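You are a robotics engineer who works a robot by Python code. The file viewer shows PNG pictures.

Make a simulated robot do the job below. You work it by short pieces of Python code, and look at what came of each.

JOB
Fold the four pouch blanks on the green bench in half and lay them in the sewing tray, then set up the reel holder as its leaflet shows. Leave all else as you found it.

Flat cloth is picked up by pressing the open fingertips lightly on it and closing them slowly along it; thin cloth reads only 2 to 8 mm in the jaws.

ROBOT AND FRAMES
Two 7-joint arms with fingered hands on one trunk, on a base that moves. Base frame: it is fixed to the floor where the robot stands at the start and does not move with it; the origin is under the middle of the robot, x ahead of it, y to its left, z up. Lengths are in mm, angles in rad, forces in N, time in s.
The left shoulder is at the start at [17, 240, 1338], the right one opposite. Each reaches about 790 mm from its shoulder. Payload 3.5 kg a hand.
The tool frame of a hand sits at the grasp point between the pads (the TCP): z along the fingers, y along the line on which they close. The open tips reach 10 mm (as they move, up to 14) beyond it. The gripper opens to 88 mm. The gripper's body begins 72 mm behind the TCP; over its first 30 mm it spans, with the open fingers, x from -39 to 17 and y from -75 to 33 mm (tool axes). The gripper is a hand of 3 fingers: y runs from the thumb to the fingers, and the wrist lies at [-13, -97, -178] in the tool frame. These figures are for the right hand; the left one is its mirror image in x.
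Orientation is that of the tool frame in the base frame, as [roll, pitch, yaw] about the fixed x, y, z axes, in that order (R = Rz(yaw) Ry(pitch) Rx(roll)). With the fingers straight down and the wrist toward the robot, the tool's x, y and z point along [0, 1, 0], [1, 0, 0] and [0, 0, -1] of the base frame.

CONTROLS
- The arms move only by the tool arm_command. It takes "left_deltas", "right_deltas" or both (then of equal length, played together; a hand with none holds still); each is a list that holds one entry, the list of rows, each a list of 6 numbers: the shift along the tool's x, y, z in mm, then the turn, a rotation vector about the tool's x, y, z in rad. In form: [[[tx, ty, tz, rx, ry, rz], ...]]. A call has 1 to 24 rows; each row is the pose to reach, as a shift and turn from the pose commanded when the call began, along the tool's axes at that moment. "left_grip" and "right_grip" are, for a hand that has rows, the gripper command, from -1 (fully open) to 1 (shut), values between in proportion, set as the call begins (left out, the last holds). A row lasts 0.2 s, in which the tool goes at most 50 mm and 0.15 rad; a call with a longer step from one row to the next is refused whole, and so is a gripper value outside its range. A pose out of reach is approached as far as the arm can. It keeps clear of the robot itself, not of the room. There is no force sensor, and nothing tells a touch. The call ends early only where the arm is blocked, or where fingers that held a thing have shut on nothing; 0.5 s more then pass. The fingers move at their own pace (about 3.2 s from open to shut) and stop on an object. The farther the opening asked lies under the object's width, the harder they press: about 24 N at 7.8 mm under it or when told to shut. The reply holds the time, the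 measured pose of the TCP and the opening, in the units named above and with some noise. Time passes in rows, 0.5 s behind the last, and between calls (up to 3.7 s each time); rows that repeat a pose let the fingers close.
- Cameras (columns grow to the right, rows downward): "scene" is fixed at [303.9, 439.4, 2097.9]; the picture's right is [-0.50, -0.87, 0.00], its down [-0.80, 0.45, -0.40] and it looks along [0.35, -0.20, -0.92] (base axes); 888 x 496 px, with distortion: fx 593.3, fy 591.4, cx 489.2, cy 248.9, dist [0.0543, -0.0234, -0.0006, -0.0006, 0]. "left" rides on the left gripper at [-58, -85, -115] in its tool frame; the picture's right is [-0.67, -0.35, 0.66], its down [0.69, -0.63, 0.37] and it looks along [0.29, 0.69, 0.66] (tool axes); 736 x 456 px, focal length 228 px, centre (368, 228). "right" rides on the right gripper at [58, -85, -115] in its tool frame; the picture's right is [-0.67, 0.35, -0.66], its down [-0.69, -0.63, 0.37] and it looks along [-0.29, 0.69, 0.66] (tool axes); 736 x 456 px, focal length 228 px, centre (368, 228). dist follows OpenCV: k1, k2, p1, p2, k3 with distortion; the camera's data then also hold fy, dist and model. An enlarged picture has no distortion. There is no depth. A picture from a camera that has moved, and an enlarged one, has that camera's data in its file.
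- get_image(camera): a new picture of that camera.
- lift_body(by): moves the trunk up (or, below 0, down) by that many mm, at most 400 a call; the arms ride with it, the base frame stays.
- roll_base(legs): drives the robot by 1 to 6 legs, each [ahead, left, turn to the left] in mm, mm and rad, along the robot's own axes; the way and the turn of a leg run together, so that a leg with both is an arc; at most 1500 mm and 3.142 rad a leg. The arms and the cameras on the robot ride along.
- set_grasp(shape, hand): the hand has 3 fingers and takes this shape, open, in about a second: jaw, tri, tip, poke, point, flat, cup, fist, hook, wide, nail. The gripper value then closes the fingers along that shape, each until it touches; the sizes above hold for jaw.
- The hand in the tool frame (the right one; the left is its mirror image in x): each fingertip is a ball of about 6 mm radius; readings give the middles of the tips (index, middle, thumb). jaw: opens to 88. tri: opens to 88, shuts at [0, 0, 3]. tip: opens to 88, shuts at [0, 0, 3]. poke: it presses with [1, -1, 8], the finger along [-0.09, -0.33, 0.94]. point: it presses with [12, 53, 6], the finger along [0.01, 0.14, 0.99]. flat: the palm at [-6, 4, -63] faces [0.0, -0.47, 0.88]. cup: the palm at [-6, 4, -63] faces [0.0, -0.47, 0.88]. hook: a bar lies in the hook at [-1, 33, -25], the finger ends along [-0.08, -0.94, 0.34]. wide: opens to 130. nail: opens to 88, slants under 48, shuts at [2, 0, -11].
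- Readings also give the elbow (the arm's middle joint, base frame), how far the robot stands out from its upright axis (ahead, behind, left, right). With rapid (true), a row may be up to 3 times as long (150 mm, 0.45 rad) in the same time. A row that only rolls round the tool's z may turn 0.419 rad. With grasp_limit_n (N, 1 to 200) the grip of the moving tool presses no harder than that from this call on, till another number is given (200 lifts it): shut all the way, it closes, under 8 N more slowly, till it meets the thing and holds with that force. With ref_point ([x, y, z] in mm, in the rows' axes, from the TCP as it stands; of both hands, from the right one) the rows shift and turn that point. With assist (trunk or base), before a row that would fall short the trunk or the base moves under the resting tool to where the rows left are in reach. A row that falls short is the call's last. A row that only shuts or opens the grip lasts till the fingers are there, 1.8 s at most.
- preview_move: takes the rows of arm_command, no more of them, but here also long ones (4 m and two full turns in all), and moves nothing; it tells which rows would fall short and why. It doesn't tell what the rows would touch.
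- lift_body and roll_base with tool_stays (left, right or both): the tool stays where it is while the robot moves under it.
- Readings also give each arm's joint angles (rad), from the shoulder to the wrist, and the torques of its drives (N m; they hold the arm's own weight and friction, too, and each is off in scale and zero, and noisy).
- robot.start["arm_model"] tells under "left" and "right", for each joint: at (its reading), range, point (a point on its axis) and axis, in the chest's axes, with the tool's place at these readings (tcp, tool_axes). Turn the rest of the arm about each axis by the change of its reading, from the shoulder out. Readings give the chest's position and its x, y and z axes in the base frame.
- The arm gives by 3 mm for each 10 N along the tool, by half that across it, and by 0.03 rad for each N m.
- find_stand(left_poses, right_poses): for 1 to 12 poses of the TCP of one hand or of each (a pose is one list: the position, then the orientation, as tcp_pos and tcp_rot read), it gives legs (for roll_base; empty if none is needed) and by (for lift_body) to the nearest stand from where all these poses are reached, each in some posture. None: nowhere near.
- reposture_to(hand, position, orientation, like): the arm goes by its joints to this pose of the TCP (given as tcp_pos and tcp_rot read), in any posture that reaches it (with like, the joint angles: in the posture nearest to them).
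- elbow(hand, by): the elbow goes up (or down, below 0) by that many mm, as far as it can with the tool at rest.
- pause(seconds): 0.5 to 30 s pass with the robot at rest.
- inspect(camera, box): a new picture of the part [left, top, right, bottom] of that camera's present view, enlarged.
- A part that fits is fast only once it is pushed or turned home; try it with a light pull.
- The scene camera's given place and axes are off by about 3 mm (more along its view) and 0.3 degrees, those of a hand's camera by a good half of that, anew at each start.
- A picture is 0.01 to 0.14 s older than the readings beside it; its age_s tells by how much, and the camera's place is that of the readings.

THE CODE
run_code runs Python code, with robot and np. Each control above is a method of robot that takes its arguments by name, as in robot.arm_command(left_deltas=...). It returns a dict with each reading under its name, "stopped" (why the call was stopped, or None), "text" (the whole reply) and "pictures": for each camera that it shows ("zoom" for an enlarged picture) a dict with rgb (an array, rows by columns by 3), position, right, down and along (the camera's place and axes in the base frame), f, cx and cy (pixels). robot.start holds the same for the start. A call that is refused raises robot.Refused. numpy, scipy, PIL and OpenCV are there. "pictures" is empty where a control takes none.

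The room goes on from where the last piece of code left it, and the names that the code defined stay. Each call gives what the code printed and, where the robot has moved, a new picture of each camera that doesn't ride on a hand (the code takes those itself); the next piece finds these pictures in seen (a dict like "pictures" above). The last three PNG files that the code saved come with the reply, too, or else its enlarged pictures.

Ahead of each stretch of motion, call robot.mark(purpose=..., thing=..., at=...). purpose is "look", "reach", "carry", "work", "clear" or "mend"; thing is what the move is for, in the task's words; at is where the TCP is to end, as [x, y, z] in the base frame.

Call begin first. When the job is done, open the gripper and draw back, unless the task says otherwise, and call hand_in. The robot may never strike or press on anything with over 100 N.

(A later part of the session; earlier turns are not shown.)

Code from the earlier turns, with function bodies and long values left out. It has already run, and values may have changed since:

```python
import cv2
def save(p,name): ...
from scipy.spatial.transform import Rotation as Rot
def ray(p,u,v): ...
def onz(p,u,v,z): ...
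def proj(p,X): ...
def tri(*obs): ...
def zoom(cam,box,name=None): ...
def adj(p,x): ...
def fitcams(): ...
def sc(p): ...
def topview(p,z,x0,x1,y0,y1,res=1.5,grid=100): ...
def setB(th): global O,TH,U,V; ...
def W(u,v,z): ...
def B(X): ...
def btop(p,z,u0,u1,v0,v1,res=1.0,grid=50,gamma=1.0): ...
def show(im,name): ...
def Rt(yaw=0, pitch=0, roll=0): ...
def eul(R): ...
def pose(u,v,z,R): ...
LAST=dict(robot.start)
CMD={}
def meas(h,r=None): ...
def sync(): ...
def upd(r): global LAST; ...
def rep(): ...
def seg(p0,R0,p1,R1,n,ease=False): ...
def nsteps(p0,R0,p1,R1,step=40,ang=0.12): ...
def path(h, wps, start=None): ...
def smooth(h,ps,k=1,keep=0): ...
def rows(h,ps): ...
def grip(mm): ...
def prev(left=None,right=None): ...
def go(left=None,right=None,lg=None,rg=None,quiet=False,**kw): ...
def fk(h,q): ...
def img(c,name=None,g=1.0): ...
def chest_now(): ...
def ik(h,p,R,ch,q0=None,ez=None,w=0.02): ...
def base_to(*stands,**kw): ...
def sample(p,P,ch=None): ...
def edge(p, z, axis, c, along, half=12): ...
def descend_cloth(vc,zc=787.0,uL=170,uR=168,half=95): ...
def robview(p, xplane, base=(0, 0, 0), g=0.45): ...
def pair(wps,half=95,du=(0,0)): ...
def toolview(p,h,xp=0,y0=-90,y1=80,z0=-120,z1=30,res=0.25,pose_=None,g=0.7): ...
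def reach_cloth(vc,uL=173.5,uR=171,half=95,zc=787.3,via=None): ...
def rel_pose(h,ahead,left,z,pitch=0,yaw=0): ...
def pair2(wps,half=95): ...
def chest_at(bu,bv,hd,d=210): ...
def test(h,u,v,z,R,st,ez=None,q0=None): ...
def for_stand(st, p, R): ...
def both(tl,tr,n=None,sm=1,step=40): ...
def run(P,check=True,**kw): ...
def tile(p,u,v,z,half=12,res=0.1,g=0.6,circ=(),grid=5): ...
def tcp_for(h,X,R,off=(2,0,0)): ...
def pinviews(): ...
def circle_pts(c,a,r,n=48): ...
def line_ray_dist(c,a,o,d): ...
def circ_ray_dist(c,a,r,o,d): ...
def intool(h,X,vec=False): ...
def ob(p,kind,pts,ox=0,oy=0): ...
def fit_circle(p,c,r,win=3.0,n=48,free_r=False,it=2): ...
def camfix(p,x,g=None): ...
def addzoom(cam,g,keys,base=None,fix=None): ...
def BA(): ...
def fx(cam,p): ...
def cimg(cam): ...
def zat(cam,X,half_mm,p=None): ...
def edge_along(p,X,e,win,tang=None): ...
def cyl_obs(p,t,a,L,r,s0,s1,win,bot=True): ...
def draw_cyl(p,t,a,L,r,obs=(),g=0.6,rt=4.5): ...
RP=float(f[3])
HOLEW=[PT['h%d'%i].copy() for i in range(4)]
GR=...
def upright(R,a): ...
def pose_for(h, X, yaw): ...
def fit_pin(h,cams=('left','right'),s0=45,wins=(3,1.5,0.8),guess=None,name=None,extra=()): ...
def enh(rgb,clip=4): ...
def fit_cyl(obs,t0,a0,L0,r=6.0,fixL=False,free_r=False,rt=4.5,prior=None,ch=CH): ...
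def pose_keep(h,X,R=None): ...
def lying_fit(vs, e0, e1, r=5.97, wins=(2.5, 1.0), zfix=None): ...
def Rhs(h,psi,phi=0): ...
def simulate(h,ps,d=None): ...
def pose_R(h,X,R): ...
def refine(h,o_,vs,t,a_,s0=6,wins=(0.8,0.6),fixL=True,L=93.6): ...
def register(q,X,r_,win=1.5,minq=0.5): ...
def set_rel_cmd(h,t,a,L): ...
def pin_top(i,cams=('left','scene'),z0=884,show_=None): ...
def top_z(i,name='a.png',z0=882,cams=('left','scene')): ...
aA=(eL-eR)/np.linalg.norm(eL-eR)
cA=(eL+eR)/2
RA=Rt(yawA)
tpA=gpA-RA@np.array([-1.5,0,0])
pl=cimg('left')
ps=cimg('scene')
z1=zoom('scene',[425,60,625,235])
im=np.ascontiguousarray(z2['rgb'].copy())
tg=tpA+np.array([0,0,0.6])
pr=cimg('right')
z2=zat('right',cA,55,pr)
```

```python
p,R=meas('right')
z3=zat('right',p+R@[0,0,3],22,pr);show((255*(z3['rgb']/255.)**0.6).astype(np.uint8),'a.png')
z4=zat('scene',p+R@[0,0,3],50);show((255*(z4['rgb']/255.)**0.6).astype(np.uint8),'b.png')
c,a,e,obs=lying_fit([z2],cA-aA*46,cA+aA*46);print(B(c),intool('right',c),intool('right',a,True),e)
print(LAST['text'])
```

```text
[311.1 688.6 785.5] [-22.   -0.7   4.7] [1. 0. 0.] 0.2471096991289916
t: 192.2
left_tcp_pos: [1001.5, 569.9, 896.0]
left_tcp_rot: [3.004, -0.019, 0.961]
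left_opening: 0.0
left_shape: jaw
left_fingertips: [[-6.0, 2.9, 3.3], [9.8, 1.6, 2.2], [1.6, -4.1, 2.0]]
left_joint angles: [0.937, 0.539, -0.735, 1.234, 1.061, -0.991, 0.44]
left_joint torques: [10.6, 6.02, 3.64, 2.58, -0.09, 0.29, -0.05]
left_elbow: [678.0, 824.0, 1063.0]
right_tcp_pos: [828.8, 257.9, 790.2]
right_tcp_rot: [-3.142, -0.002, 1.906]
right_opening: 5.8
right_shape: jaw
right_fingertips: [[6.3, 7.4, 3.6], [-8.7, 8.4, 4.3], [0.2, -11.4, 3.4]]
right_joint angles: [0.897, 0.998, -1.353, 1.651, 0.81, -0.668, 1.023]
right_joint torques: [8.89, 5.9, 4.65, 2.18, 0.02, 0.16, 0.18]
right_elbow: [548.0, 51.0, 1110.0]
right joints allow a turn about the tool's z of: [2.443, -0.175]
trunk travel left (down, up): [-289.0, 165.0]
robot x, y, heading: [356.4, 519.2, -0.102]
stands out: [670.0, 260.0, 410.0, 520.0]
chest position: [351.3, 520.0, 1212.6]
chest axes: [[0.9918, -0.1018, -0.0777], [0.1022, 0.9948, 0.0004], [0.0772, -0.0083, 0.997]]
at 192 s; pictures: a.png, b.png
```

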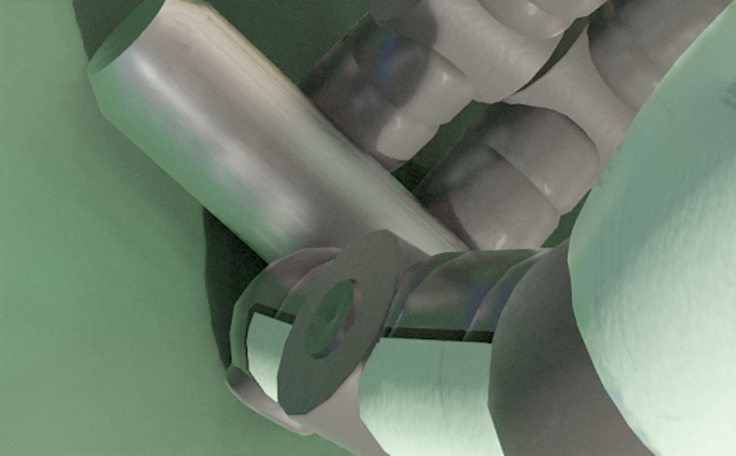

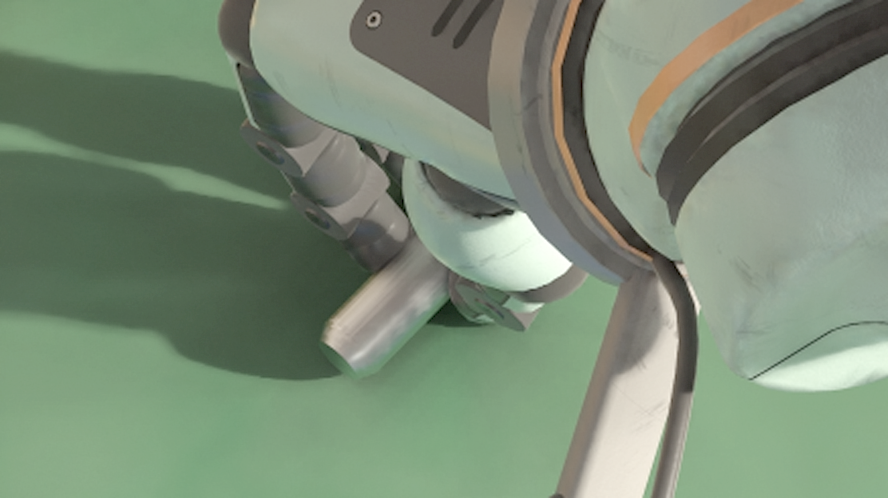

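```python
GR['right']=dict(t=np.array([25.0,-1.2,4.5]),a=np.array([-1.,0,0]),L=93.6)
pH,RH=pose_R('right',HOLEW[3]+np.array([0,0,14.]),Rhs('right',1.1))
robot.mark(purpose='carry',thing='pin to hole 4',at=[float(x) for x in pH])
p0,R0=CMD['right']
run({'right':path('right',[(p0+[0,0,16]-U*2+V*1,R0,2)])})
print(LAST['right_fingertips'])
pr=cimg('right');z2=zat('right',cA+[0,0,16],55,pr);save(z2,'a.png')
print(B(pH))
p0,R0=CMD['right']
n=15
rv=Rot.from_matrix(RH@R0.T).as_rotvec();print(np.linalg.norm(rv))
ps=[]
for k in range(1,n+1):
    s=k/n
    sz=min(1,s/0.55);sz=np.sin(sz*np.pi/2)
    sxy=0.5-0.5*np.cos(np.pi*s)
    p=p0+(pH-p0)*sxy;p[2]=p0[2]+(pH[2]+8-p0[2])*sz-(8*max(0,(s-0.75)/0.25))
    ps.append((p,Rot.from_rotvec(rv*s).as_matrix()@R0))
for p,R in ps:
    g=GR['right'];print(B(p).round(),'pin low end',B(p+R@(g['t']+g['a']*g['L'])).round(),'wrist',B(p+R@[-13,-97,-178]).round(),'cam',B(p+R@[58,-85,-115]).round())
PS=ps;simulate('right',ps);prev(right=ps)
```

```text
left B [ 439.2 1037.9  896.1] err [ 0.1 -1.   0.1] rot err [ 6. -0.  0.] open 0.0 elbow [  90. 1255. 1063.] q [0.94, 0.54, -0.74, 1.23, 1.06, -0.99, 0.44]
right B [299.3 709.9 805.6] err [-0.7 -0.3 -0.6] rot err [ 2.  0. -1.] open 5.5 elbow [  45.  467. 1118.] q [0.91, 1.03, -1.34, 1.71, 0.83, -0.71, 1.04]
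t 193.0 base [-196.3  916.1] 0.009 chest [-201.4  916.2 1212.6] bow 0.078 out [670.0, 260.0, 410.0, 520.0] travel [-289.0, 165.0] stopped None
[[6.3, 7.4, 3.6], [-8.7, 8.4, 4.3], [0.2, -11.4, 3.4]]
[442.1 825.5 888.5]
1.7681913921908827
[302. 711. 823.] pin low end [327. 649. 812.] wrist [217. 643. 995.] cam [200. 719. 939.]
[306. 715. 840.] pin low end [329. 653. 822.] wrist [ 217.  633. 1003.] cam [205. 715. 956.]
[314. 721. 855.] pin low end [333. 660. 830.] wrist [ 220.  626. 1008.] cam [212. 714. 971.]
[323. 729. 869.] pin low end [340. 670. 837.] wrist [ 225.  623. 1011.] cam [221. 714. 983.]
[336. 739. 880.] pin low end [350. 683. 843.] wrist [ 232.  623. 1010.] cam [232. 717. 992.]
[349. 750. 888.] pin low end [361. 698. 845.] wrist [ 239.  625. 1005.] cam [244. 721. 998.]
[364. 762. 894.] pin low end [373. 714. 846.] wrist [248. 631. 997.] cam [ 257.  726. 1000.]
[378. 774. 896.] pin low end [386. 731. 843.] wrist [256. 638. 985.] cam [270. 732. 998.]
[393. 786. 896.] pin low end [398. 749. 839.] wrist [264. 647. 970.] cam [282. 738. 993.]
[407. 797. 896.] pin low end [410. 766. 835.] wrist [271. 657. 955.] cam [293. 745. 988.]
[419. 806. 896.] pin low end [421. 782. 832.] wrist [276. 668. 940.] cam [303. 750. 982.]
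[429. 815. 895.] pin low end [430. 797. 828.] wrist [279. 680. 923.] cam [310. 755. 974.]
[436. 821. 893.] pin low end [437. 810. 825.] wrist [280. 691. 907.] cam [314. 759. 965.]
[441. 824. 891.] pin low end [441. 821. 822.] wrist [279. 701. 891.] cam [316. 761. 956.]
[442. 826. 888.] pin low end [443. 830. 820.] wrist [275. 711. 876.] cam [314. 762. 946.]
err 0.0 [0.89, 1.07, -1.31, 1.73, 0.85, -0.62, 1.06] [  39.  458. 1124.]
err 0.0 [0.86, 1.11, -1.23, 1.74, 0.89, -0.47, 1.11] [  29.  448. 1128.]
err 0.0 [0.82, 1.08, -1.15, 1.69, 0.91, -0.35, 1.18] [  27.  452. 1117.]
err 0.0 [0.77, 0.98, -1.04, 1.59, 0.9, -0.24, 1.23] [  30.  468. 1091.]
err 0.0 [0.72, 0.83, -0.94, 1.44, 0.88, -0.12, 1.26] [  34.  497. 1055.]
err 0.0 [0.69, 0.68, -0.86, 1.28, 0.87, 0.02, 1.25] [  38.  532. 1026.]
err 0.0 [0.68, 0.54, -0.82, 1.13, 0.87, 0.21, 1.25] [  40.  567. 1005.]
err 0.0 [0.66, 0.43, -0.79, 1.0, 0.87, 0.4, 1.27] [ 37. 596. 990.]
err 0.0 [0.66, 0.43, -0.79, 1.0, 0.87, 0.4, 1.27] [ 37. 596. 990.]
every row is in reach
right fingertips at the last pose, as now bent (base frame): [[990.0, 357.0, 894.0], [990.0, 356.0, 879.0], [973.0, 366.0, 888.0]]
at 193 s; pictures: scene, a.png
```

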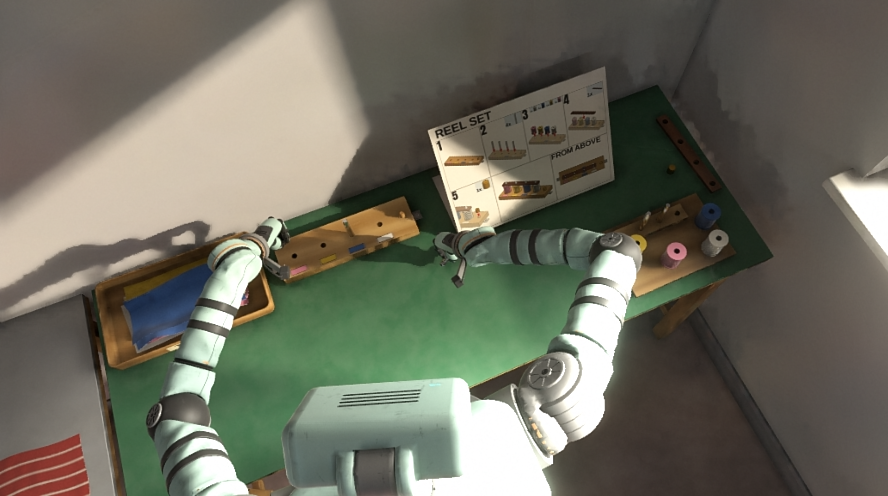

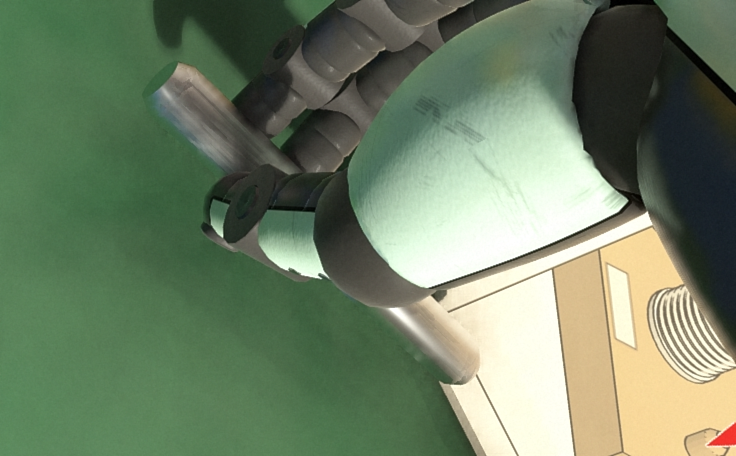

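```python
run({'right':PS})
print(LAST['right_fingertips'])
g=GR['right'];p,R=meas('right');t0=p+R@g['t'];a0=R@g['a']
mid=t0+a0*52
vr=zat('right',mid,52);vl=zat('left',mid,52);vs_=zat('scene',mid,52)
for q,nm in((vr,'a.png'),(vl,'b.png'),(vs_,'c.png')):
    show(draw_cyl(q,t0,a0,93.6,RP),nm)
```

```text
left B [ 439.4 1038.3  895.9] err [ 0.3 -0.7 -0.1] rot err [4. 1. 0.] open 0.0 elbow [  90. 1255. 1063.] q [0.94, 0.54, -0.74, 1.23, 1.06, -0.99, 0.44]
right B [442.7 824.1 888.4] err [ 0.7 -1.4 -0.1] rot err [-1.  5.  2.] open 4.6 elbow [ 35. 593. 990.] q [0.66, 0.44, -0.78, 1.02, 0.88, 0.38, 1.27]
t 197.4 base [-196.3  916.1] 0.009 chest [-201.1  916.7 1212.6] bow 0.078 out [670.0, 260.0, 410.0, 400.0] travel [-289.0, 165.0] stopped None
[[6.3, 7.4, 3.6], [-9.1, 7.8, 2.6], [-0.1, -12.2, 2.8]]
at 197 s; pictures: scene, a.png, b.png, c.png
```

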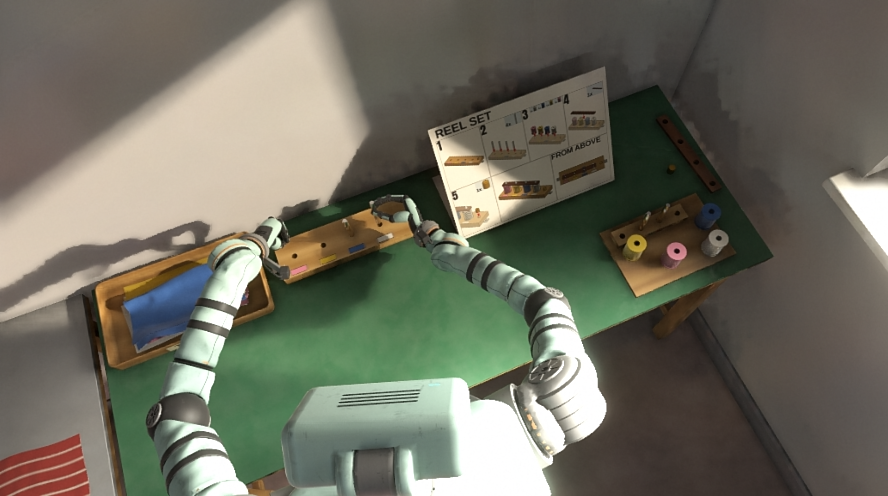

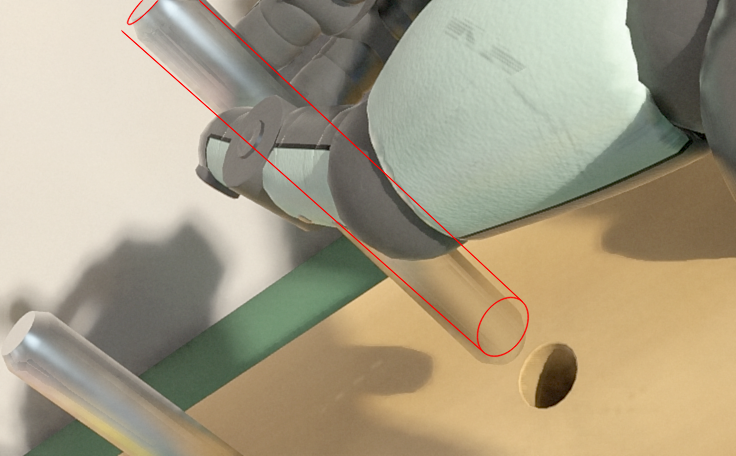

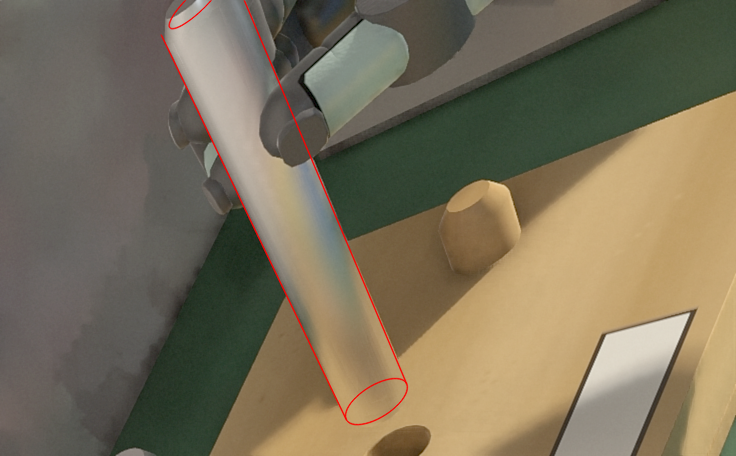

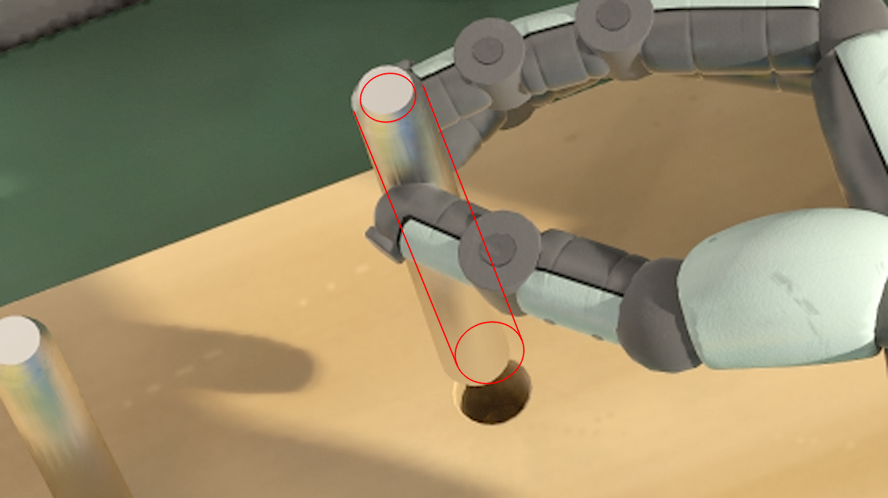

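```python
H=HOLEW[3]
mid=t0+a0*55
vr=zat('right',mid,62);vl=zat('left',mid,64);vs_=zat('scene',mid,58)
for q in(vr,vl,vs_):
    f=fit_circle(q,H,6.65,win=2.5);print(f and (B(f[0])-B(H),f[2]))
    register(q,H,6.65,win=2.5)
vs=[vr,vl,vs_]
t,a_=t0.copy(),a0.copy()
for win in(2.0,1.2,0.7):
    o2=sum([cyl_obs(q,t,a_,93.6,RP,3,91,win) for q in vs],[])
    ft=fit_circle(vs_,t,4.5,win=1.5)
    if ft and ft[2]>0.6: o2+=[(vs_,'topc',tuple(proj(vs_,ft[0])))]*4
    t,a_,L,_,f=fit_cyl(o2,t,a_,93.6,r=RP,fixL=True)
    print(B(t),np.round([a_@U,a_@V],3),'bottom-hole',B(t+a_*L)-B(H),np.median(abs(f)).round(2),ft and ft[2])
for q,nm in((vr,'a.png'),(vl,'b.png'),(vs_,'c.png')):
    show(draw_cyl(q,t,a_,93.6,RP,o2),nm)
```

```text
(array([-1.7, -1.5,  0. ]), 0.9583333333333334)
(array([-0.3, -0.2,  0. ]), 0.9791666666666666)
(array([0.5, 0.4, 0. ]), 0.75)
[444.1 828.4 914.9] [-0.  0.] bottom-hole [-0.6  0.6 15.5] 0.12 0.8958333333333334
[444.1 828.4 914.9] [-0.  0.] bottom-hole [-0.6  0.6 15.5] 0.09 0.9166666666666666
[444.1 828.4 915. ] [-0.  0.] bottom-hole [-0.6  0.6 15.6] 0.09 0.9166666666666666
at 197 s; pictures: a.png, b.png, c.png
```

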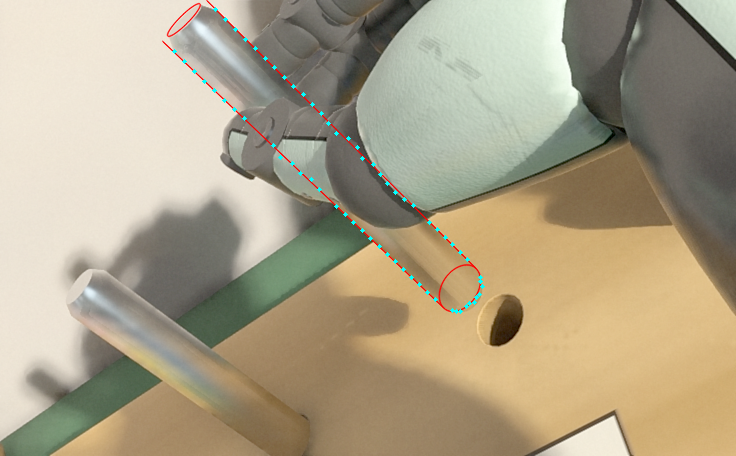

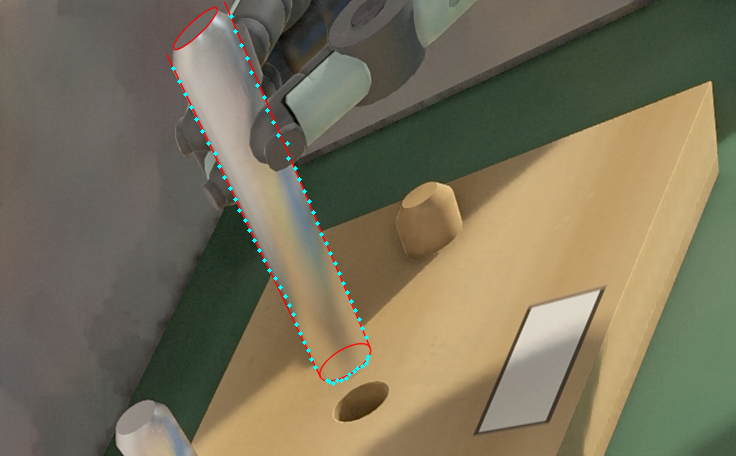

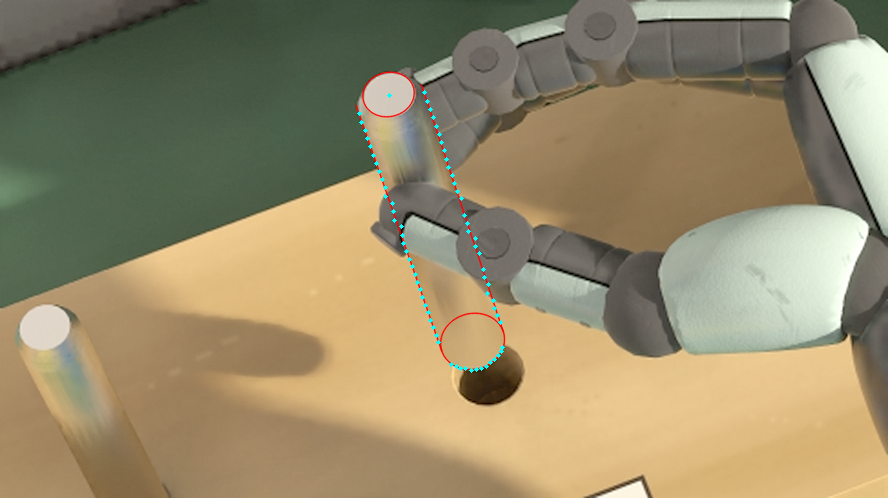

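```python
rep()
print(B(t),a_@U,a_@V)
set_rel_cmd('right',t,a_,93.6);print(GR['right'])
p1,R1=pose_R('right',H+np.array([0,0,5.]),CMD['right'][1])
print(B(p1)-B(CMD['right'][0]),Rot.from_matrix(R1@CMD['right'][1].T).as_rotvec())
```

```text
left B [ 439.4 1038.3  895.9] err [ 0.3 -0.7 -0.1] rot err [4. 1. 0.] open 0.0 elbow [  90. 1255. 1063.] q [0.94, 0.54, -0.74, 1.23, 1.06, -0.99, 0.44]
right B [442.7 824.1 888.4] err [ 0.7 -1.4 -0.1] rot err [-1.  5.  2.] open 4.6 elbow [ 35. 593. 990.] q [0.66, 0.44, -0.78, 1.02, 0.88, 0.38, 1.27]
t 197.4 base [-196.3  916.1] 0.009 chest [-201.1  916.7 1212.6] bow 0.078 out [670.0, 260.0, 410.0, 400.0] travel [-289.0, 165.0] stopped None
[444.1 828.4 915. ] -0.018236443785920715 0.02472708266301235
{'t': array([26.5,  0.5,  3.5]), 'a': array([-1., -0.,  0.]), 'L': 93.6}
[ -0.6   1.1 -10.5] [-0. -0. -0.]
at 197 s; pictures: none, as the robot has not moved
```

```python
p2,R2=pose_R('right',H+np.array([0,0,-19.]),R1)
robot.mark(purpose='carry',thing='pin into hole 4',at=[float(x) for x in p2])
run({'right':path('right',[(p1,R1,2),(p1+[0,0,-8],R1,2),(p2,R2,3)])})
print(LAST['right_fingertips'])
T=top_z(3)
vl=zat('left',H+[0,0,40],55);save(vl,'b.png')
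```

```text
left B [ 439.2 1038.5  896.1] err [ 0.  -0.4  0.1] rot err [4. 1. 0.] open 0.0 elbow [  90. 1255. 1063.] q [0.94, 0.54, -0.74, 1.23, 1.06, -0.99, 0.44]
right B [442.  826.  855.4] err [ 0.5 -0.5  1.4] rot err [2. 3. 2.] open 3.9 elbow [ 46. 614. 993.] q [0.72, 0.38, -0.9, 0.81, 0.78, 0.56, 1.34]
t 199.2 base [-196.3  916.1] 0.009 chest [-201.5  916.9 1212.7] bow 0.078 out [670.0, 260.0, 410.0, 380.0] travel [-289.0, 165.0] stopped None
[[5.3, 8.0, 3.8], [-9.1, 7.8, 2.6], [-0.1, -12.2, 2.8]]
left q 0.9 [-0.6  1.8] scene q 1.0 [0.3 1.8] top [442.8 831.9 882.1] [0.4, 0.4]
at 199 s; pictures: scene, a.png, b.png
```

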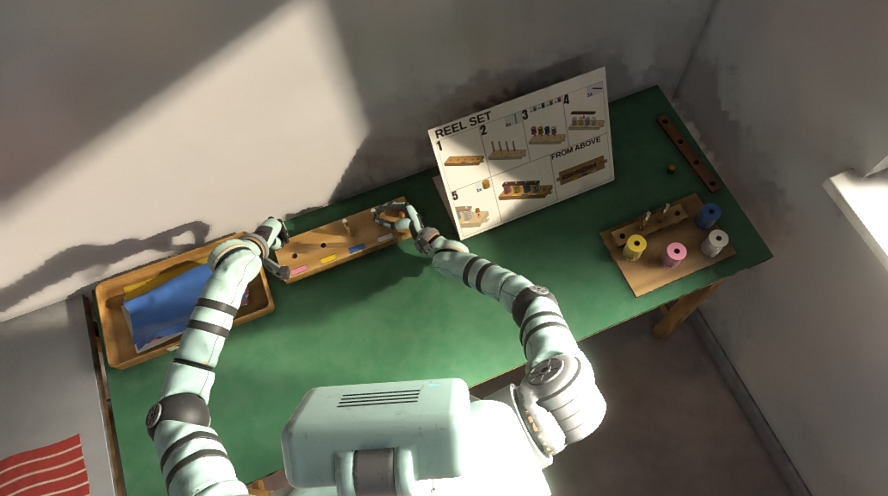

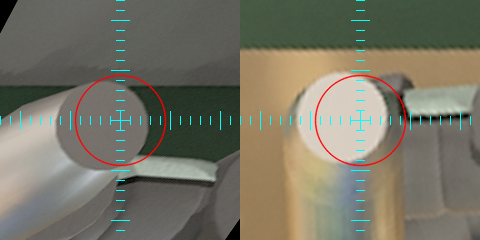

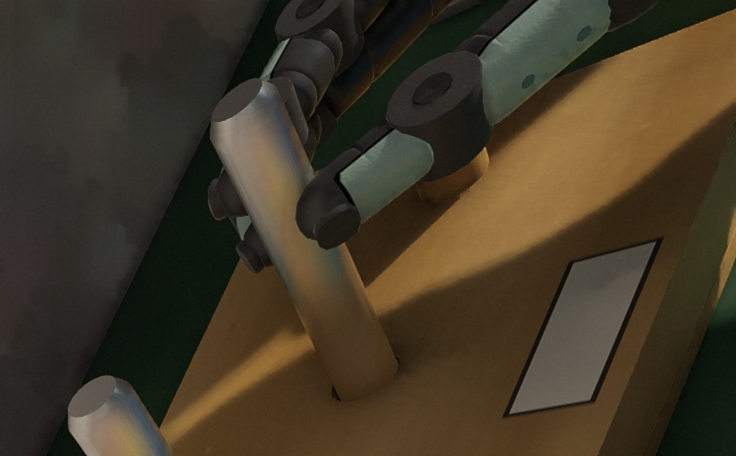

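```python
RP_=Rt(-0.75,0.2);tipL=np.array([-1.,-1,8])
def poke_pose(X,R=None):
    R=RP_ if R is None else R
    return np.array(X)-R@tipL,R
pp,_=poke_pose(T+[0,0,12])
robot.mark(purpose='work',thing='press pin 4 home',at=[float(x) for x in poke_pose(T)[0]])
p0,R0=CMD['left']
ps=smooth('left',path('left',[(p0+(pp-p0)*0.35+[0,0,25],Rt(-0.6,0.08),3),(pp+[0,0,15],RP_,4),(pp,RP_,1)]))
simulate('left',ps);prev(left=ps)
for p,R in ps: print(B(p).round(),'cam',B(p+R@[-58,-85,-115]).round(),'wrist',B(p+R@[13,-97,-178]).round())
p,R=meas('right');print('right cam',B(p+R@[58,-85,-115]).round(),'wrist',B(p+R@[-13,-97,-178]).round())
PS=ps
```

```text
err 0.0 [0.99, 0.49, -0.75, 1.19, 1.1, -1.03, 0.43] [ 102. 1239. 1068.]
err 0.0 [1.04, 0.45, -0.76, 1.15, 1.13, -1.06, 0.42] [ 112. 1223. 1076.]
err 0.0 [1.08, 0.4, -0.77, 1.1, 1.15, -1.07, 0.4] [ 119. 1203. 1082.]
err 0.0 [1.11, 0.33, -0.78, 1.04, 1.14, -1.04, 0.37] [ 124. 1182. 1085.]
err 0.0 [1.14, 0.26, -0.79, 0.96, 1.12, -0.97, 0.32] [ 126. 1158. 1087.]
err 0.0 [1.18, 0.18, -0.8, 0.86, 1.11, -0.9, 0.26] [ 127. 1132. 1092.]
err 0.0 [1.21, 0.11, -0.8, 0.75, 1.12, -0.82, 0.17] [ 126. 1108. 1096.]
err 0.0 [1.22, 0.06, -0.8, 0.67, 1.13, -0.76, 0.1] [ 124. 1095. 1097.]
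err 0.0 [1.22, 0.06, -0.8, 0.67, 1.13, -0.76, 0.1] [ 124. 1095. 1097.]
every row is in reach
left fingertips at the last pose, as now bent (base frame): [[980.0, 358.0, 899.0], [991.0, 369.0, 900.0], [981.0, 368.0, 899.0]]
[ 440. 1015.  905.] cam [ 325. 1014. 1008.] wrist [ 344. 1084. 1070.]
[440. 991. 914.] cam [ 328.  993. 1020.] wrist [ 350. 1062. 1082.]
[441. 965. 921.] cam [ 329.  970. 1027.] wrist [ 355. 1039. 1089.]
[441. 933. 922.] cam [ 329.  945. 1027.] wrist [ 356. 1013. 1088.]
[442. 900. 920.] cam [ 327.  917. 1022.] wrist [ 356.  986. 1083.]
[442. 867. 919.] cam [ 327.  890. 1018.] wrist [ 356.  959. 1078.]
[443. 841. 914.] cam [ 326.  870. 1010.] wrist [ 356.  938. 1070.]
[443. 833. 902.] cam [326. 863. 998.] wrist [ 357.  931. 1057.]
right cam [313. 763. 913.] wrist [275. 711. 843.]
at 199 s; pictures: scene
```

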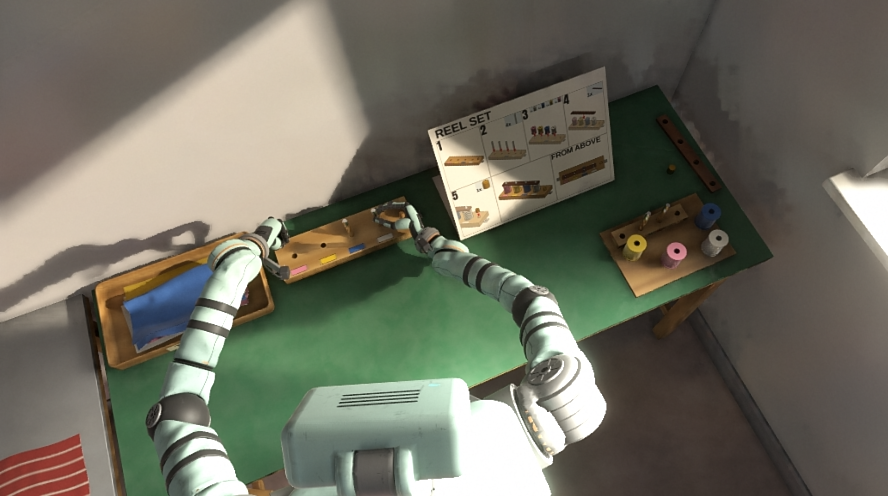

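```python
r=upd(robot.set_grasp(shape='poke',hand='left'));print(r['left_fingertips'])
run({'left':PS})
print(LAST['left_fingertips'],LAST['left_joint torques'])
TQ0=np.array(LAST['left_joint torques'])
p,R=meas('left');print([B(p+R@np.array(f)).round(1) for f in LAST['left_fingertips']],B(T))
vl=zat('left',T+[0,0,8],30);vr=zat('right',T+[0,0,8],30)
for q,nm in((vl,'a.png'),(vr,'b.png')):
    im=np.ascontiguousarray((255*(q['rgb']/255.)**0.6).astype(np.uint8))
    for X in(T,T+[0,0,6],T+[0,0,12],T+[0,0,18]):
        u_=proj(q,X);cv2.circle(im,(int(u_[0]),int(u_[1])),3,(255,0,0),-1)
    show(im,nm)
```

```text
[[-0.5, 5.1, 3.8], [7.8, -2.8, -35.4], [-9.2, 0.7, -33.4]]
left B [443.3 832.4 902.1] err [ 0.2 -0.6 -0.1] rot err [-2. -5.  1.] open 0.0 elbow [ 121. 1097. 1095.] q [1.2, 0.07, -0.79, 0.7, 1.11, -0.77, 0.12]
right B [442.1 825.5 855.4] err [ 0.6 -1.   1.4] rot err [2. 3. 2.] open 6.2 elbow [ 46. 614. 993.] q [0.72, 0.38, -0.9, 0.81, 0.78, 0.56, 1.33]
t 203.4 base [-196.3  916.1] 0.009 chest [-201.6  915.9 1212.6] bow 0.078 out [670.0, 260.0, 310.0, 380.0] travel [-289.0, 165.0] stopped None
[[-1.5, -0.5, 2.6], [7.1, -2.6, -38.7], [-5.4, -3.2, -34.0]] [11.34, 3.04, 1.98, 3.04, -0.01, 0.31, -0.03]
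[array([442.3, 831.3, 899.4]), array([440.5, 844.6, 939.5]), array([432.2, 835.2, 934.7])] [442.8 831.9 882.1]
at 203 s; pictures: scene, a.png, b.png
```

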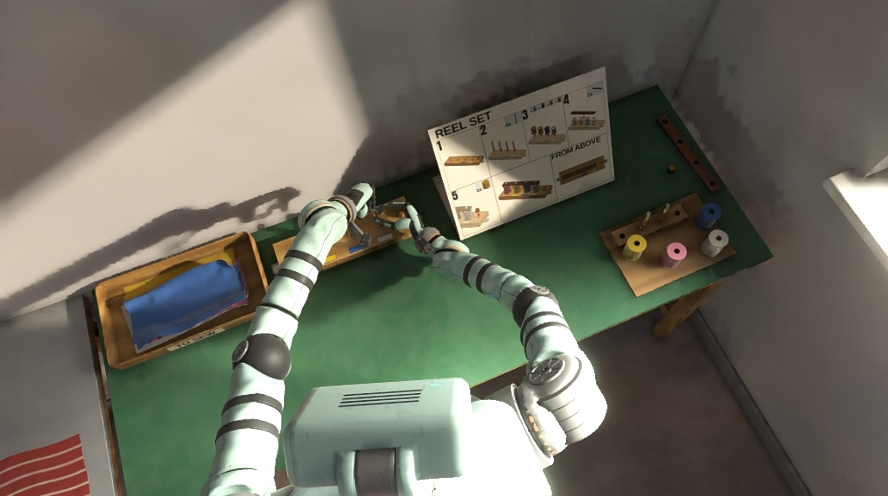

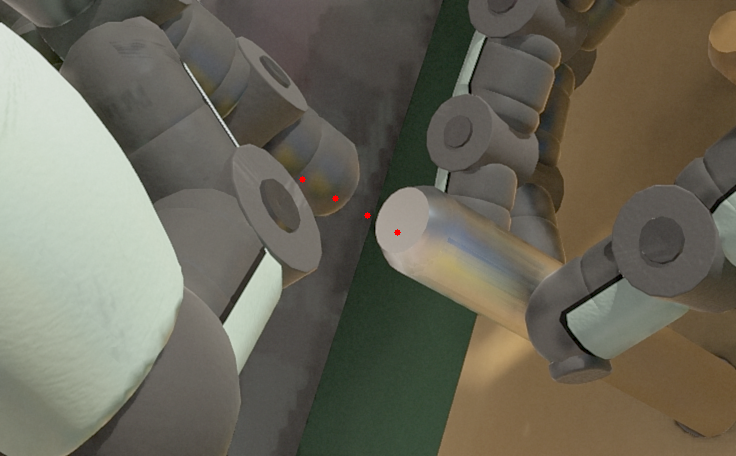

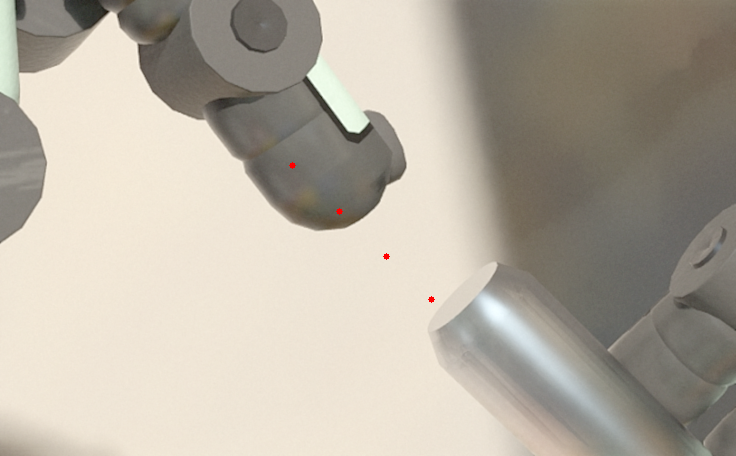

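```python
def jac(h):
    q=np.array(LAST[h+'_joint angles']);pc,Rc=chest_now();P0=fk(h,q)[0];J=[]
    for i in range(7):
        d=q.copy();d[i]+=1e-4;J.append(Rc@(fk(h,d)[0]-P0)/1e-4/1000)
    return np.array(J)
def force(h,tq0):
    J=jac(h);d=np.array(LAST[h+'_joint torques'])-tq0
    F=np.linalg.lstsq(J,d,rcond=None)[0];return np.array([F@U,F@V,F[2]]).round(1)
p0,R0=CMD['left'];PL0=p0.copy()
run({'left':path('left',[(p0+[0,0,-10],R0,2),(p0+[0,0,-21],R0,4)])})
print(LAST['left_fingertips'],LAST['left_joint torques'],force('left',TQ0))
vl=zat('left',T+[0,0,-10],40);vr=zat('right',T+[0,0,-10],40);save(vl,'a.png');save(vr,'b.png')
```

```text
left B [442.8 830.9 889.1] err [-0.3 -2.2  7.9] rot err [-10.  -8.   0.] open 0.0 elbow [ 118. 1087. 1094.] q [1.21, 0.04, -0.78, 0.61, 1.13, -0.71, 0.03]
right B [440.7 825.7 855.9] err [-0.7 -0.9  1.9] rot err [2. 3. 2.] open 5.3 elbow [ 47. 616. 994.] q [0.72, 0.38, -0.91, 0.8, 0.78, 0.56, 1.34]
t 205.1 base [-196.3  916.1] 0.009 chest [-204.4  916.2 1212.8] bow 0.075 out [670.0, 260.0, 310.0, 380.0] travel [-289.0, 165.0] stopped None
[[-2.0, -1.6, 1.8], [7.1, -2.6, -38.7], [-5.4, -3.2, -34.0]] [4.69, 2.27, -1.3, -1.96, -0.41, -1.63, -0.26] [  5.6  -3.1 -16.1]
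at 205 s; pictures: scene, a.png, b.png
```

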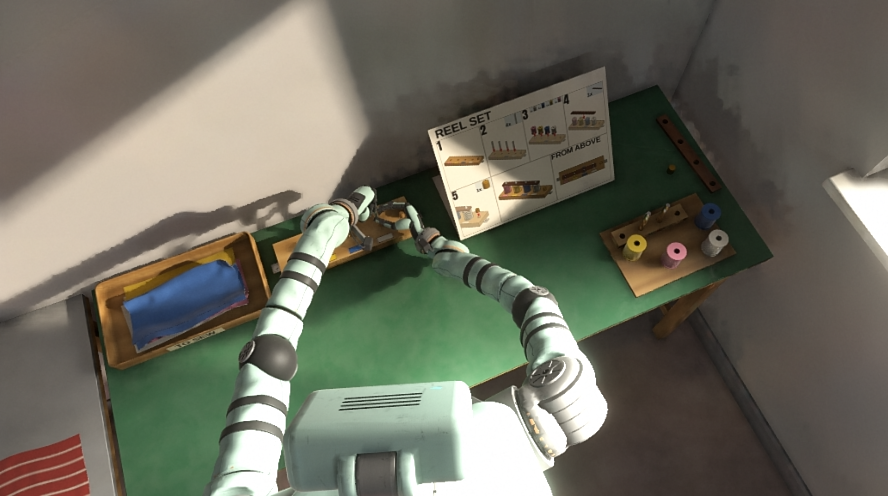

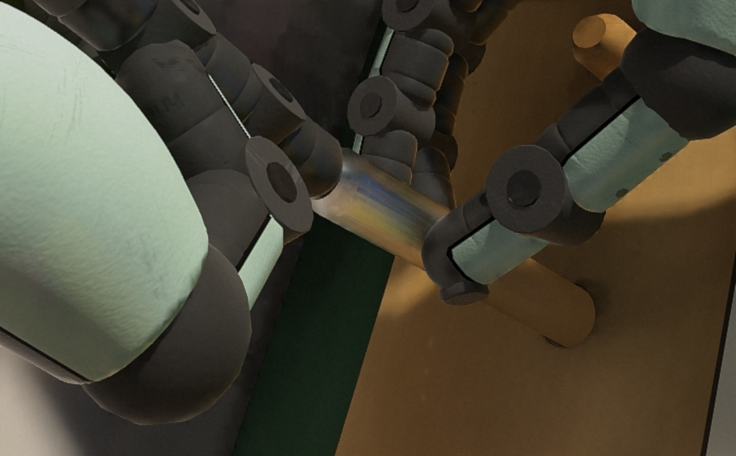

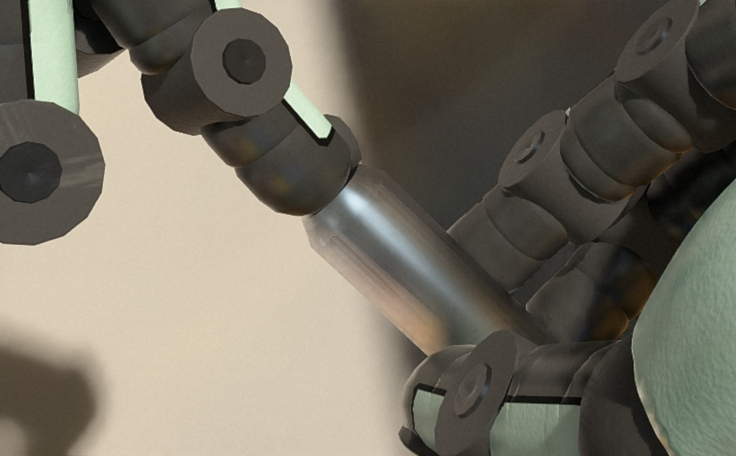

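```python
p0,R0=CMD['left']
run({'left':path('left',[(p0+[0,0,-8],R0,2)])},quiet=True)
print(B(meas('left')[0]),LAST['left_fingertips'],force('left',TQ0))
robot.mark(purpose='clear',thing='pin 4',at=[float(x) for x in PL0+[0,0,12]])
run({'left':path('left',[(PL0+[0,0,12],R0,3)])})
T1=top_z(3,cams=('left','right'))
vl=zat('left',T+[0,0,-30],55);save(vl,'b.png');VL0=vl
```

```text
[443.2 829.6 889.6] [[-1.7, -0.3, 1.0], [7.1, -2.6, -38.7], [-5.4, -3.2, -34.0]] [  5.9  -2.8 -31.9]
left B [443.1 832.7 914.1] err [ 0.  -0.4 -0.1] rot err [ 2. -1. -1.] open 0.0 elbow [ 123. 1100. 1097.] q [1.21, 0.09, -0.78, 0.74, 1.11, -0.82, 0.15]
right B [441.9 825.6 855.4] err [ 0.4 -1.   1.4] rot err [2. 4. 1.] open 5.3 elbow [ 46. 614. 993.] q [0.72, 0.38, -0.9, 0.81, 0.78, 0.56, 1.33]
t 207.1 base [-196.3  916.1] 0.009 chest [-201.8  916.  1212.6] bow 0.078 out [670.0, 260.0, 310.0, 380.0] travel [-289.0, 165.0] stopped None
left q 0.9 [ 0.4 -0.1] right q 0.56 [9.4 2.9] top [443.5 829.5 883.1] [1.1, 1.1]
at 207 s; pictures: scene, a.png, b.png
```

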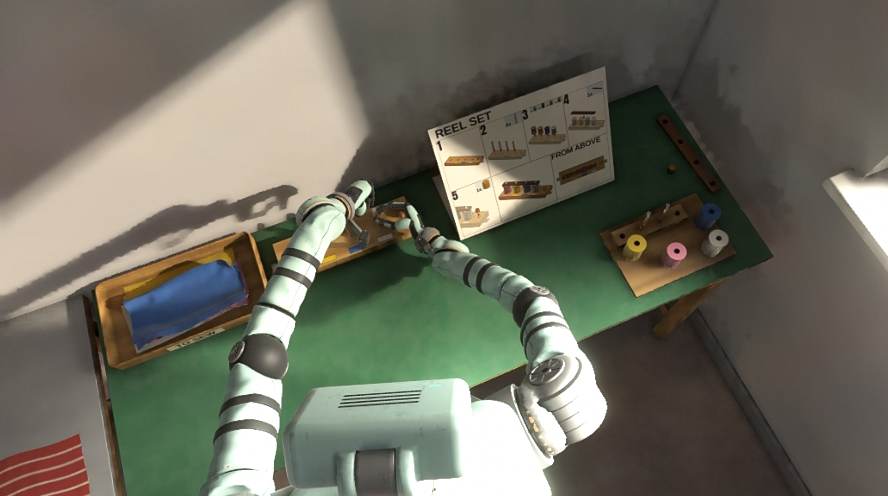

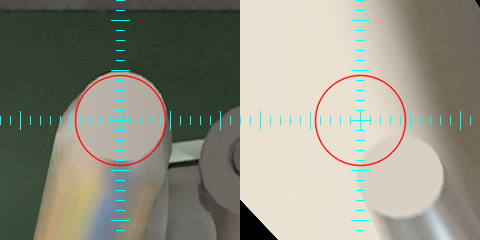

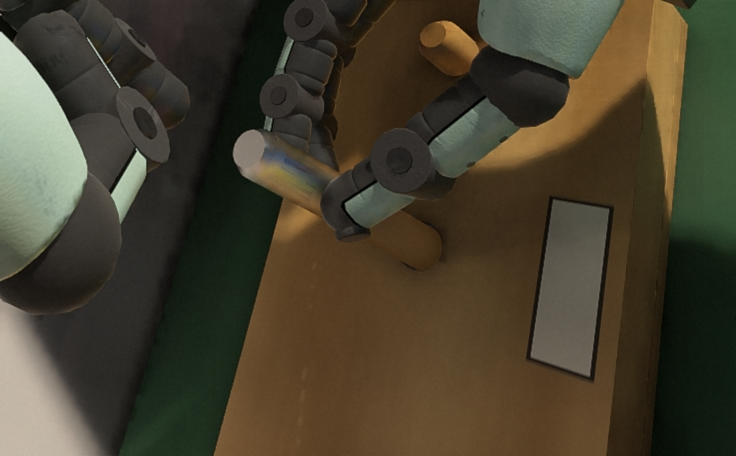

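```python
p0,R0=CMD['right'];PR0=p0.copy();TQR=np.array(LAST['right_joint torques'])
robot.mark(purpose='work',thing='pull check of pin 4',at=[float(x) for x in p0+[0,0,6]])
run({'right':path('right',[(p0+[0,0,6.5],R0,2)])})
print(force('right',TQR),LAST['right_fingertips'])
T1=top_z(3,cams=('left',))
vl=zat('left',T+[0,0,-30],55);save(vl,'b.png')
```

```text
left B [442.7 832.6 914.5] err [-0.4 -0.5  0.3] rot err [ 1. -2. -1.] open 0.0 elbow [ 123. 1102. 1096.] q [1.21, 0.09, -0.78, 0.75, 1.1, -0.82, 0.16]
right B [441.8 825.8 859.8] err [ 0.4 -0.8 -0.7] rot err [1. 5. 2.] open 5.3 elbow [ 44. 611. 992.] q [0.7, 0.39, -0.88, 0.85, 0.8, 0.52, 1.31]
t 207.9 base [-196.3  916.1] 0.009 chest [-201.1  916.  1212.6] bow 0.078 out [670.0, 260.0, 310.0, 380.0] travel [-289.0, 165.0] stopped None
[-0.9 -1.5  4.5] [[5.5, 8.6, 4.0], [-10.1, 8.9, 2.8], [-0.7, -10.8, 2.8]]
left q 0.88 [ 3.1 -0.2]
at 208 s; pictures: scene, a.png, b.png
```

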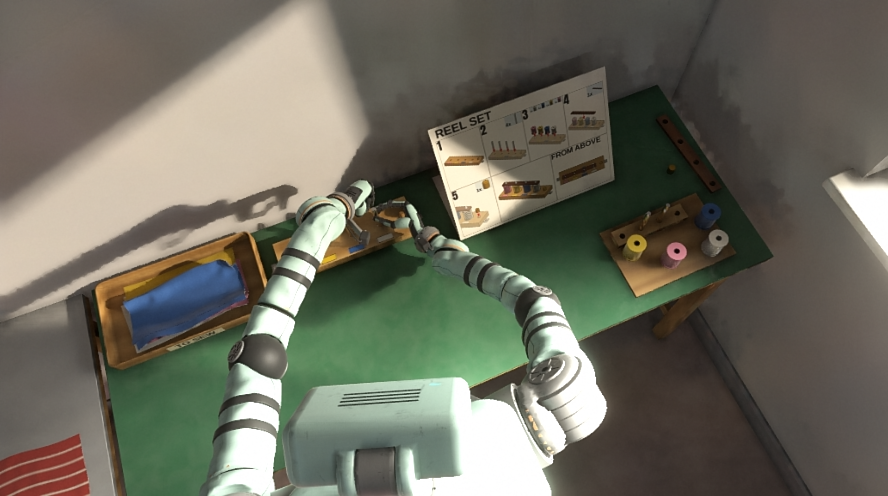

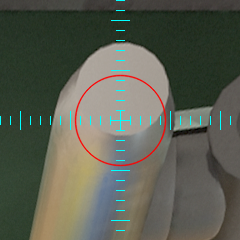

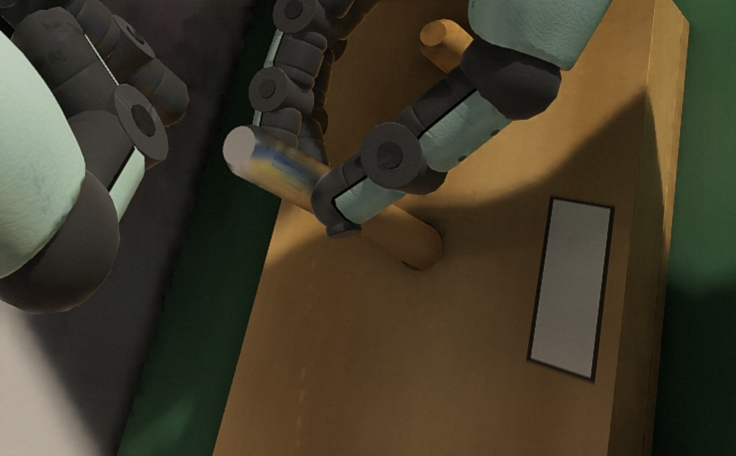

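```python
ST=(-232,535,-0.3)
RL,RR_=Rt(-0.7),Rt(-0.1)
tL=for_stand(ST,W(205,420,985),RL)
tR=for_stand(ST,W(183,205,975),RR_)
print(B(tL[0]),B(tR[0]))
p0,R0=CMD['right']
robot.mark(purpose='work',thing='seat pin 4',at=[float(x) for x in PR0])
run({'right':path('right',[(PR0,R0,2)])},quiet=True)
r=upd(robot.set_grasp(shape='jaw',hand='left'))
robot.mark(purpose='clear',thing='pin 4',at=[float(x) for x in tR[0]])
pl0,Rl0=CMD['left'];p0,R0=CMD['right']
def slerp(Ra,Rb,s): return Rot.from_rotvec(Rot.from_matrix(Rb@Ra.T).as_rotvec()*s).as_matrix()@Ra
PLs=smooth('left',path('left',[(pl0+[0,0,35]-U*20+V*30,slerp(Rl0,tL[1],0.15),3),(W(330,960,985),slerp(Rl0,tL[1],0.6),7),(tL[0],tL[1],9)]),2)
PRs=[(p0,R0)]*4+smooth('right',path('right',[(p0-R0[:,2]*25+[0,0,14],R0,2),(W(345,770,930),slerp(R0,tR[1],0.4),5),(tR[0],tR[1],8)]),1)
for (a,Ra),(b,Rb) in zip(PLs,PRs): print(B(a).round(),B(b).round(),'camL',B(a+Ra@[-58,-85,-115]).round(),'camR',B(b+Rb@[58,-85,-115]).round(),'knuckR',B(b+Rb@[0,50,-60]).round())
simulate('left',PLs);simulate('right',PRs);prev(PLs,PRs)
```

```text
[255.  939.4 985. ] [299.4 727.9 975. ]
[436. 843. 926.] [441. 827. 854.] camL [ 320.  870. 1023.] camR [313. 764. 911.] knuckR [459. 750. 856.]
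[429. 853. 937.] [441. 827. 854.] camL [ 313.  878. 1035.] camR [313. 764. 911.] knuckR [459. 750. 856.]
[421. 865. 947.] [441. 827. 854.] camL [ 305.  886. 1046.] camR [313. 764. 911.] knuckR [459. 750. 856.]
[409. 877. 954.] [441. 827. 854.] camL [ 294.  896. 1055.] camR [313. 764. 911.] knuckR [459. 750. 856.]
[396. 891. 959.] [436. 815. 861.] camL [ 282.  906. 1061.] camR [307. 753. 918.] knuckR [453. 739. 863.]
[383. 905. 965.] [427. 805. 870.] camL [ 269.  917. 1068.] camR [299. 743. 929.] knuckR [445. 730. 874.]
[370. 918. 970.] [413. 797. 881.] camL [ 257.  927. 1074.] camR [288. 738. 948.] knuckR [434. 723. 892.]
[357. 932. 975.] [396. 791. 893.] camL [ 244.  938. 1081.] camR [274. 735. 970.] knuckR [420. 719. 913.]
[344. 945. 980.] [379. 784. 905.] camL [ 233.  947. 1087.] camR [261. 733. 991.] knuckR [406. 716. 934.]
[332. 954. 983.] [362. 777. 918.] camL [ 222.  953. 1091.] camR [ 248.  733. 1011.] knuckR [392. 715. 954.]
[322. 957. 985.] [348. 770. 928.] camL [ 213.  953. 1094.] camR [ 237.  734. 1029.] knuckR [381. 714. 971.]
[313. 955. 985.] [339. 765. 936.] camL [ 205.  950. 1095.] camR [ 231.  736. 1042.] knuckR [376. 715. 984.]
[305. 953. 985.] [334. 759. 941.] camL [ 198.  945. 1096.] camR [ 229.  739. 1052.] knuckR [373. 717. 994.]
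[297. 951. 985.] [328. 754. 947.] camL [ 190.  941. 1096.] camR [ 225.  743. 1062.] knuckR [ 369.  720. 1004.]
[288. 949. 985.] [322. 749. 952.] camL [ 183.  936. 1097.] camR [ 222.  748. 1070.] knuckR [ 366.  723. 1012.]
[280. 946. 985.] [317. 744. 958.] camL [ 176.  932. 1098.] camR [ 218.  753. 1077.] knuckR [ 362.  727. 1019.]
[272. 944. 985.] [311. 738. 964.] camL [ 169.  927. 1099.] camR [ 214.  757. 1082.] knuckR [ 358.  731. 1026.]
[263. 942. 985.] [305. 733. 969.] camL [ 161.  923. 1099.] camR [ 209.  762. 1087.] knuckR [ 353.  735. 1031.]
[255. 939. 985.] [299. 728. 975.] camL [ 154.  918. 1100.] camR [ 204.  767. 1090.] knuckR [ 348.  738. 1035.]
err 0.0 [1.18, 0.14, -0.78, 0.86, 1.07, -0.9, 0.27] [ 126. 1119. 1091.]
err 0.0 [1.1, 0.28, -0.76, 1.21, 1.04, -1.14, 0.55] [ 121. 1168. 1078.]
err 0.0 [1.01, 0.42, -0.74, 1.52, 1.07, -1.36, 0.79] [ 108. 1215. 1066.]
err 0.0 [0.95, 0.53, -0.72, 1.76, 1.13, -1.55, 0.99] [  94. 1252. 1063.]
err 0.0 [0.93, 0.54, -0.74, 1.86, 1.15, -1.68, 1.15] [  91. 1254. 1060.]
err 0.0 [0.93, 0.52, -0.77, 1.94, 1.17, -1.81, 1.32] [  91. 1250. 1058.]
err 0.0 [0.94, 0.5, -0.81, 2.01, 1.21, -1.95, 1.49] [  92. 1243. 1056.]
err 0.0 [0.94, 0.5, -0.81, 2.01, 1.21, -1.95, 1.49] [  92. 1243. 1056.]
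err 0.0 [0.72, 0.37, -0.91, 0.79, 0.77, 0.58, 1.34] [ 49. 618. 993.]
err 0.0 [0.72, 0.37, -0.91, 0.79, 0.77, 0.58, 1.34] [ 49. 618. 993.]
err 0.0 [0.56, 0.54, -0.74, 1.2, 0.86, 0.25, 1.21] [  9. 557. 986.]
err 0.0 [0.4, 0.69, -0.51, 1.66, 0.8, -0.39, 1.29] [-33. 508. 991.]
err 0.0 [0.49, 0.88, -0.56, 1.88, 0.9, -0.79, 1.35] [ -18.  469. 1039.]
err 0.0 [0.67, 1.0, -0.67, 1.97, 1.07, -1.14, 1.34] [  13.  456. 1087.]
err 0.0 [0.86, 1.04, -0.8, 2.03, 1.24, -1.51, 1.33] [  43.  461. 1125.]
err 0.0 [0.86, 1.04, -0.8, 2.03, 1.24, -1.51, 1.33] [  43.  461. 1125.]
every row is in reach
left fingertips at the last pose, as now bent (base frame): [[844.0, 466.0, 981.0], [854.0, 478.0, 981.0], [764.0, 516.0, 983.0]]
right fingertips at the last pose, as now bent (base frame): [[837.0, 282.0, 971.0], [838.0, 269.0, 971.0], [817.0, 276.0, 972.0]]
at 210 s; pictures: scene
```

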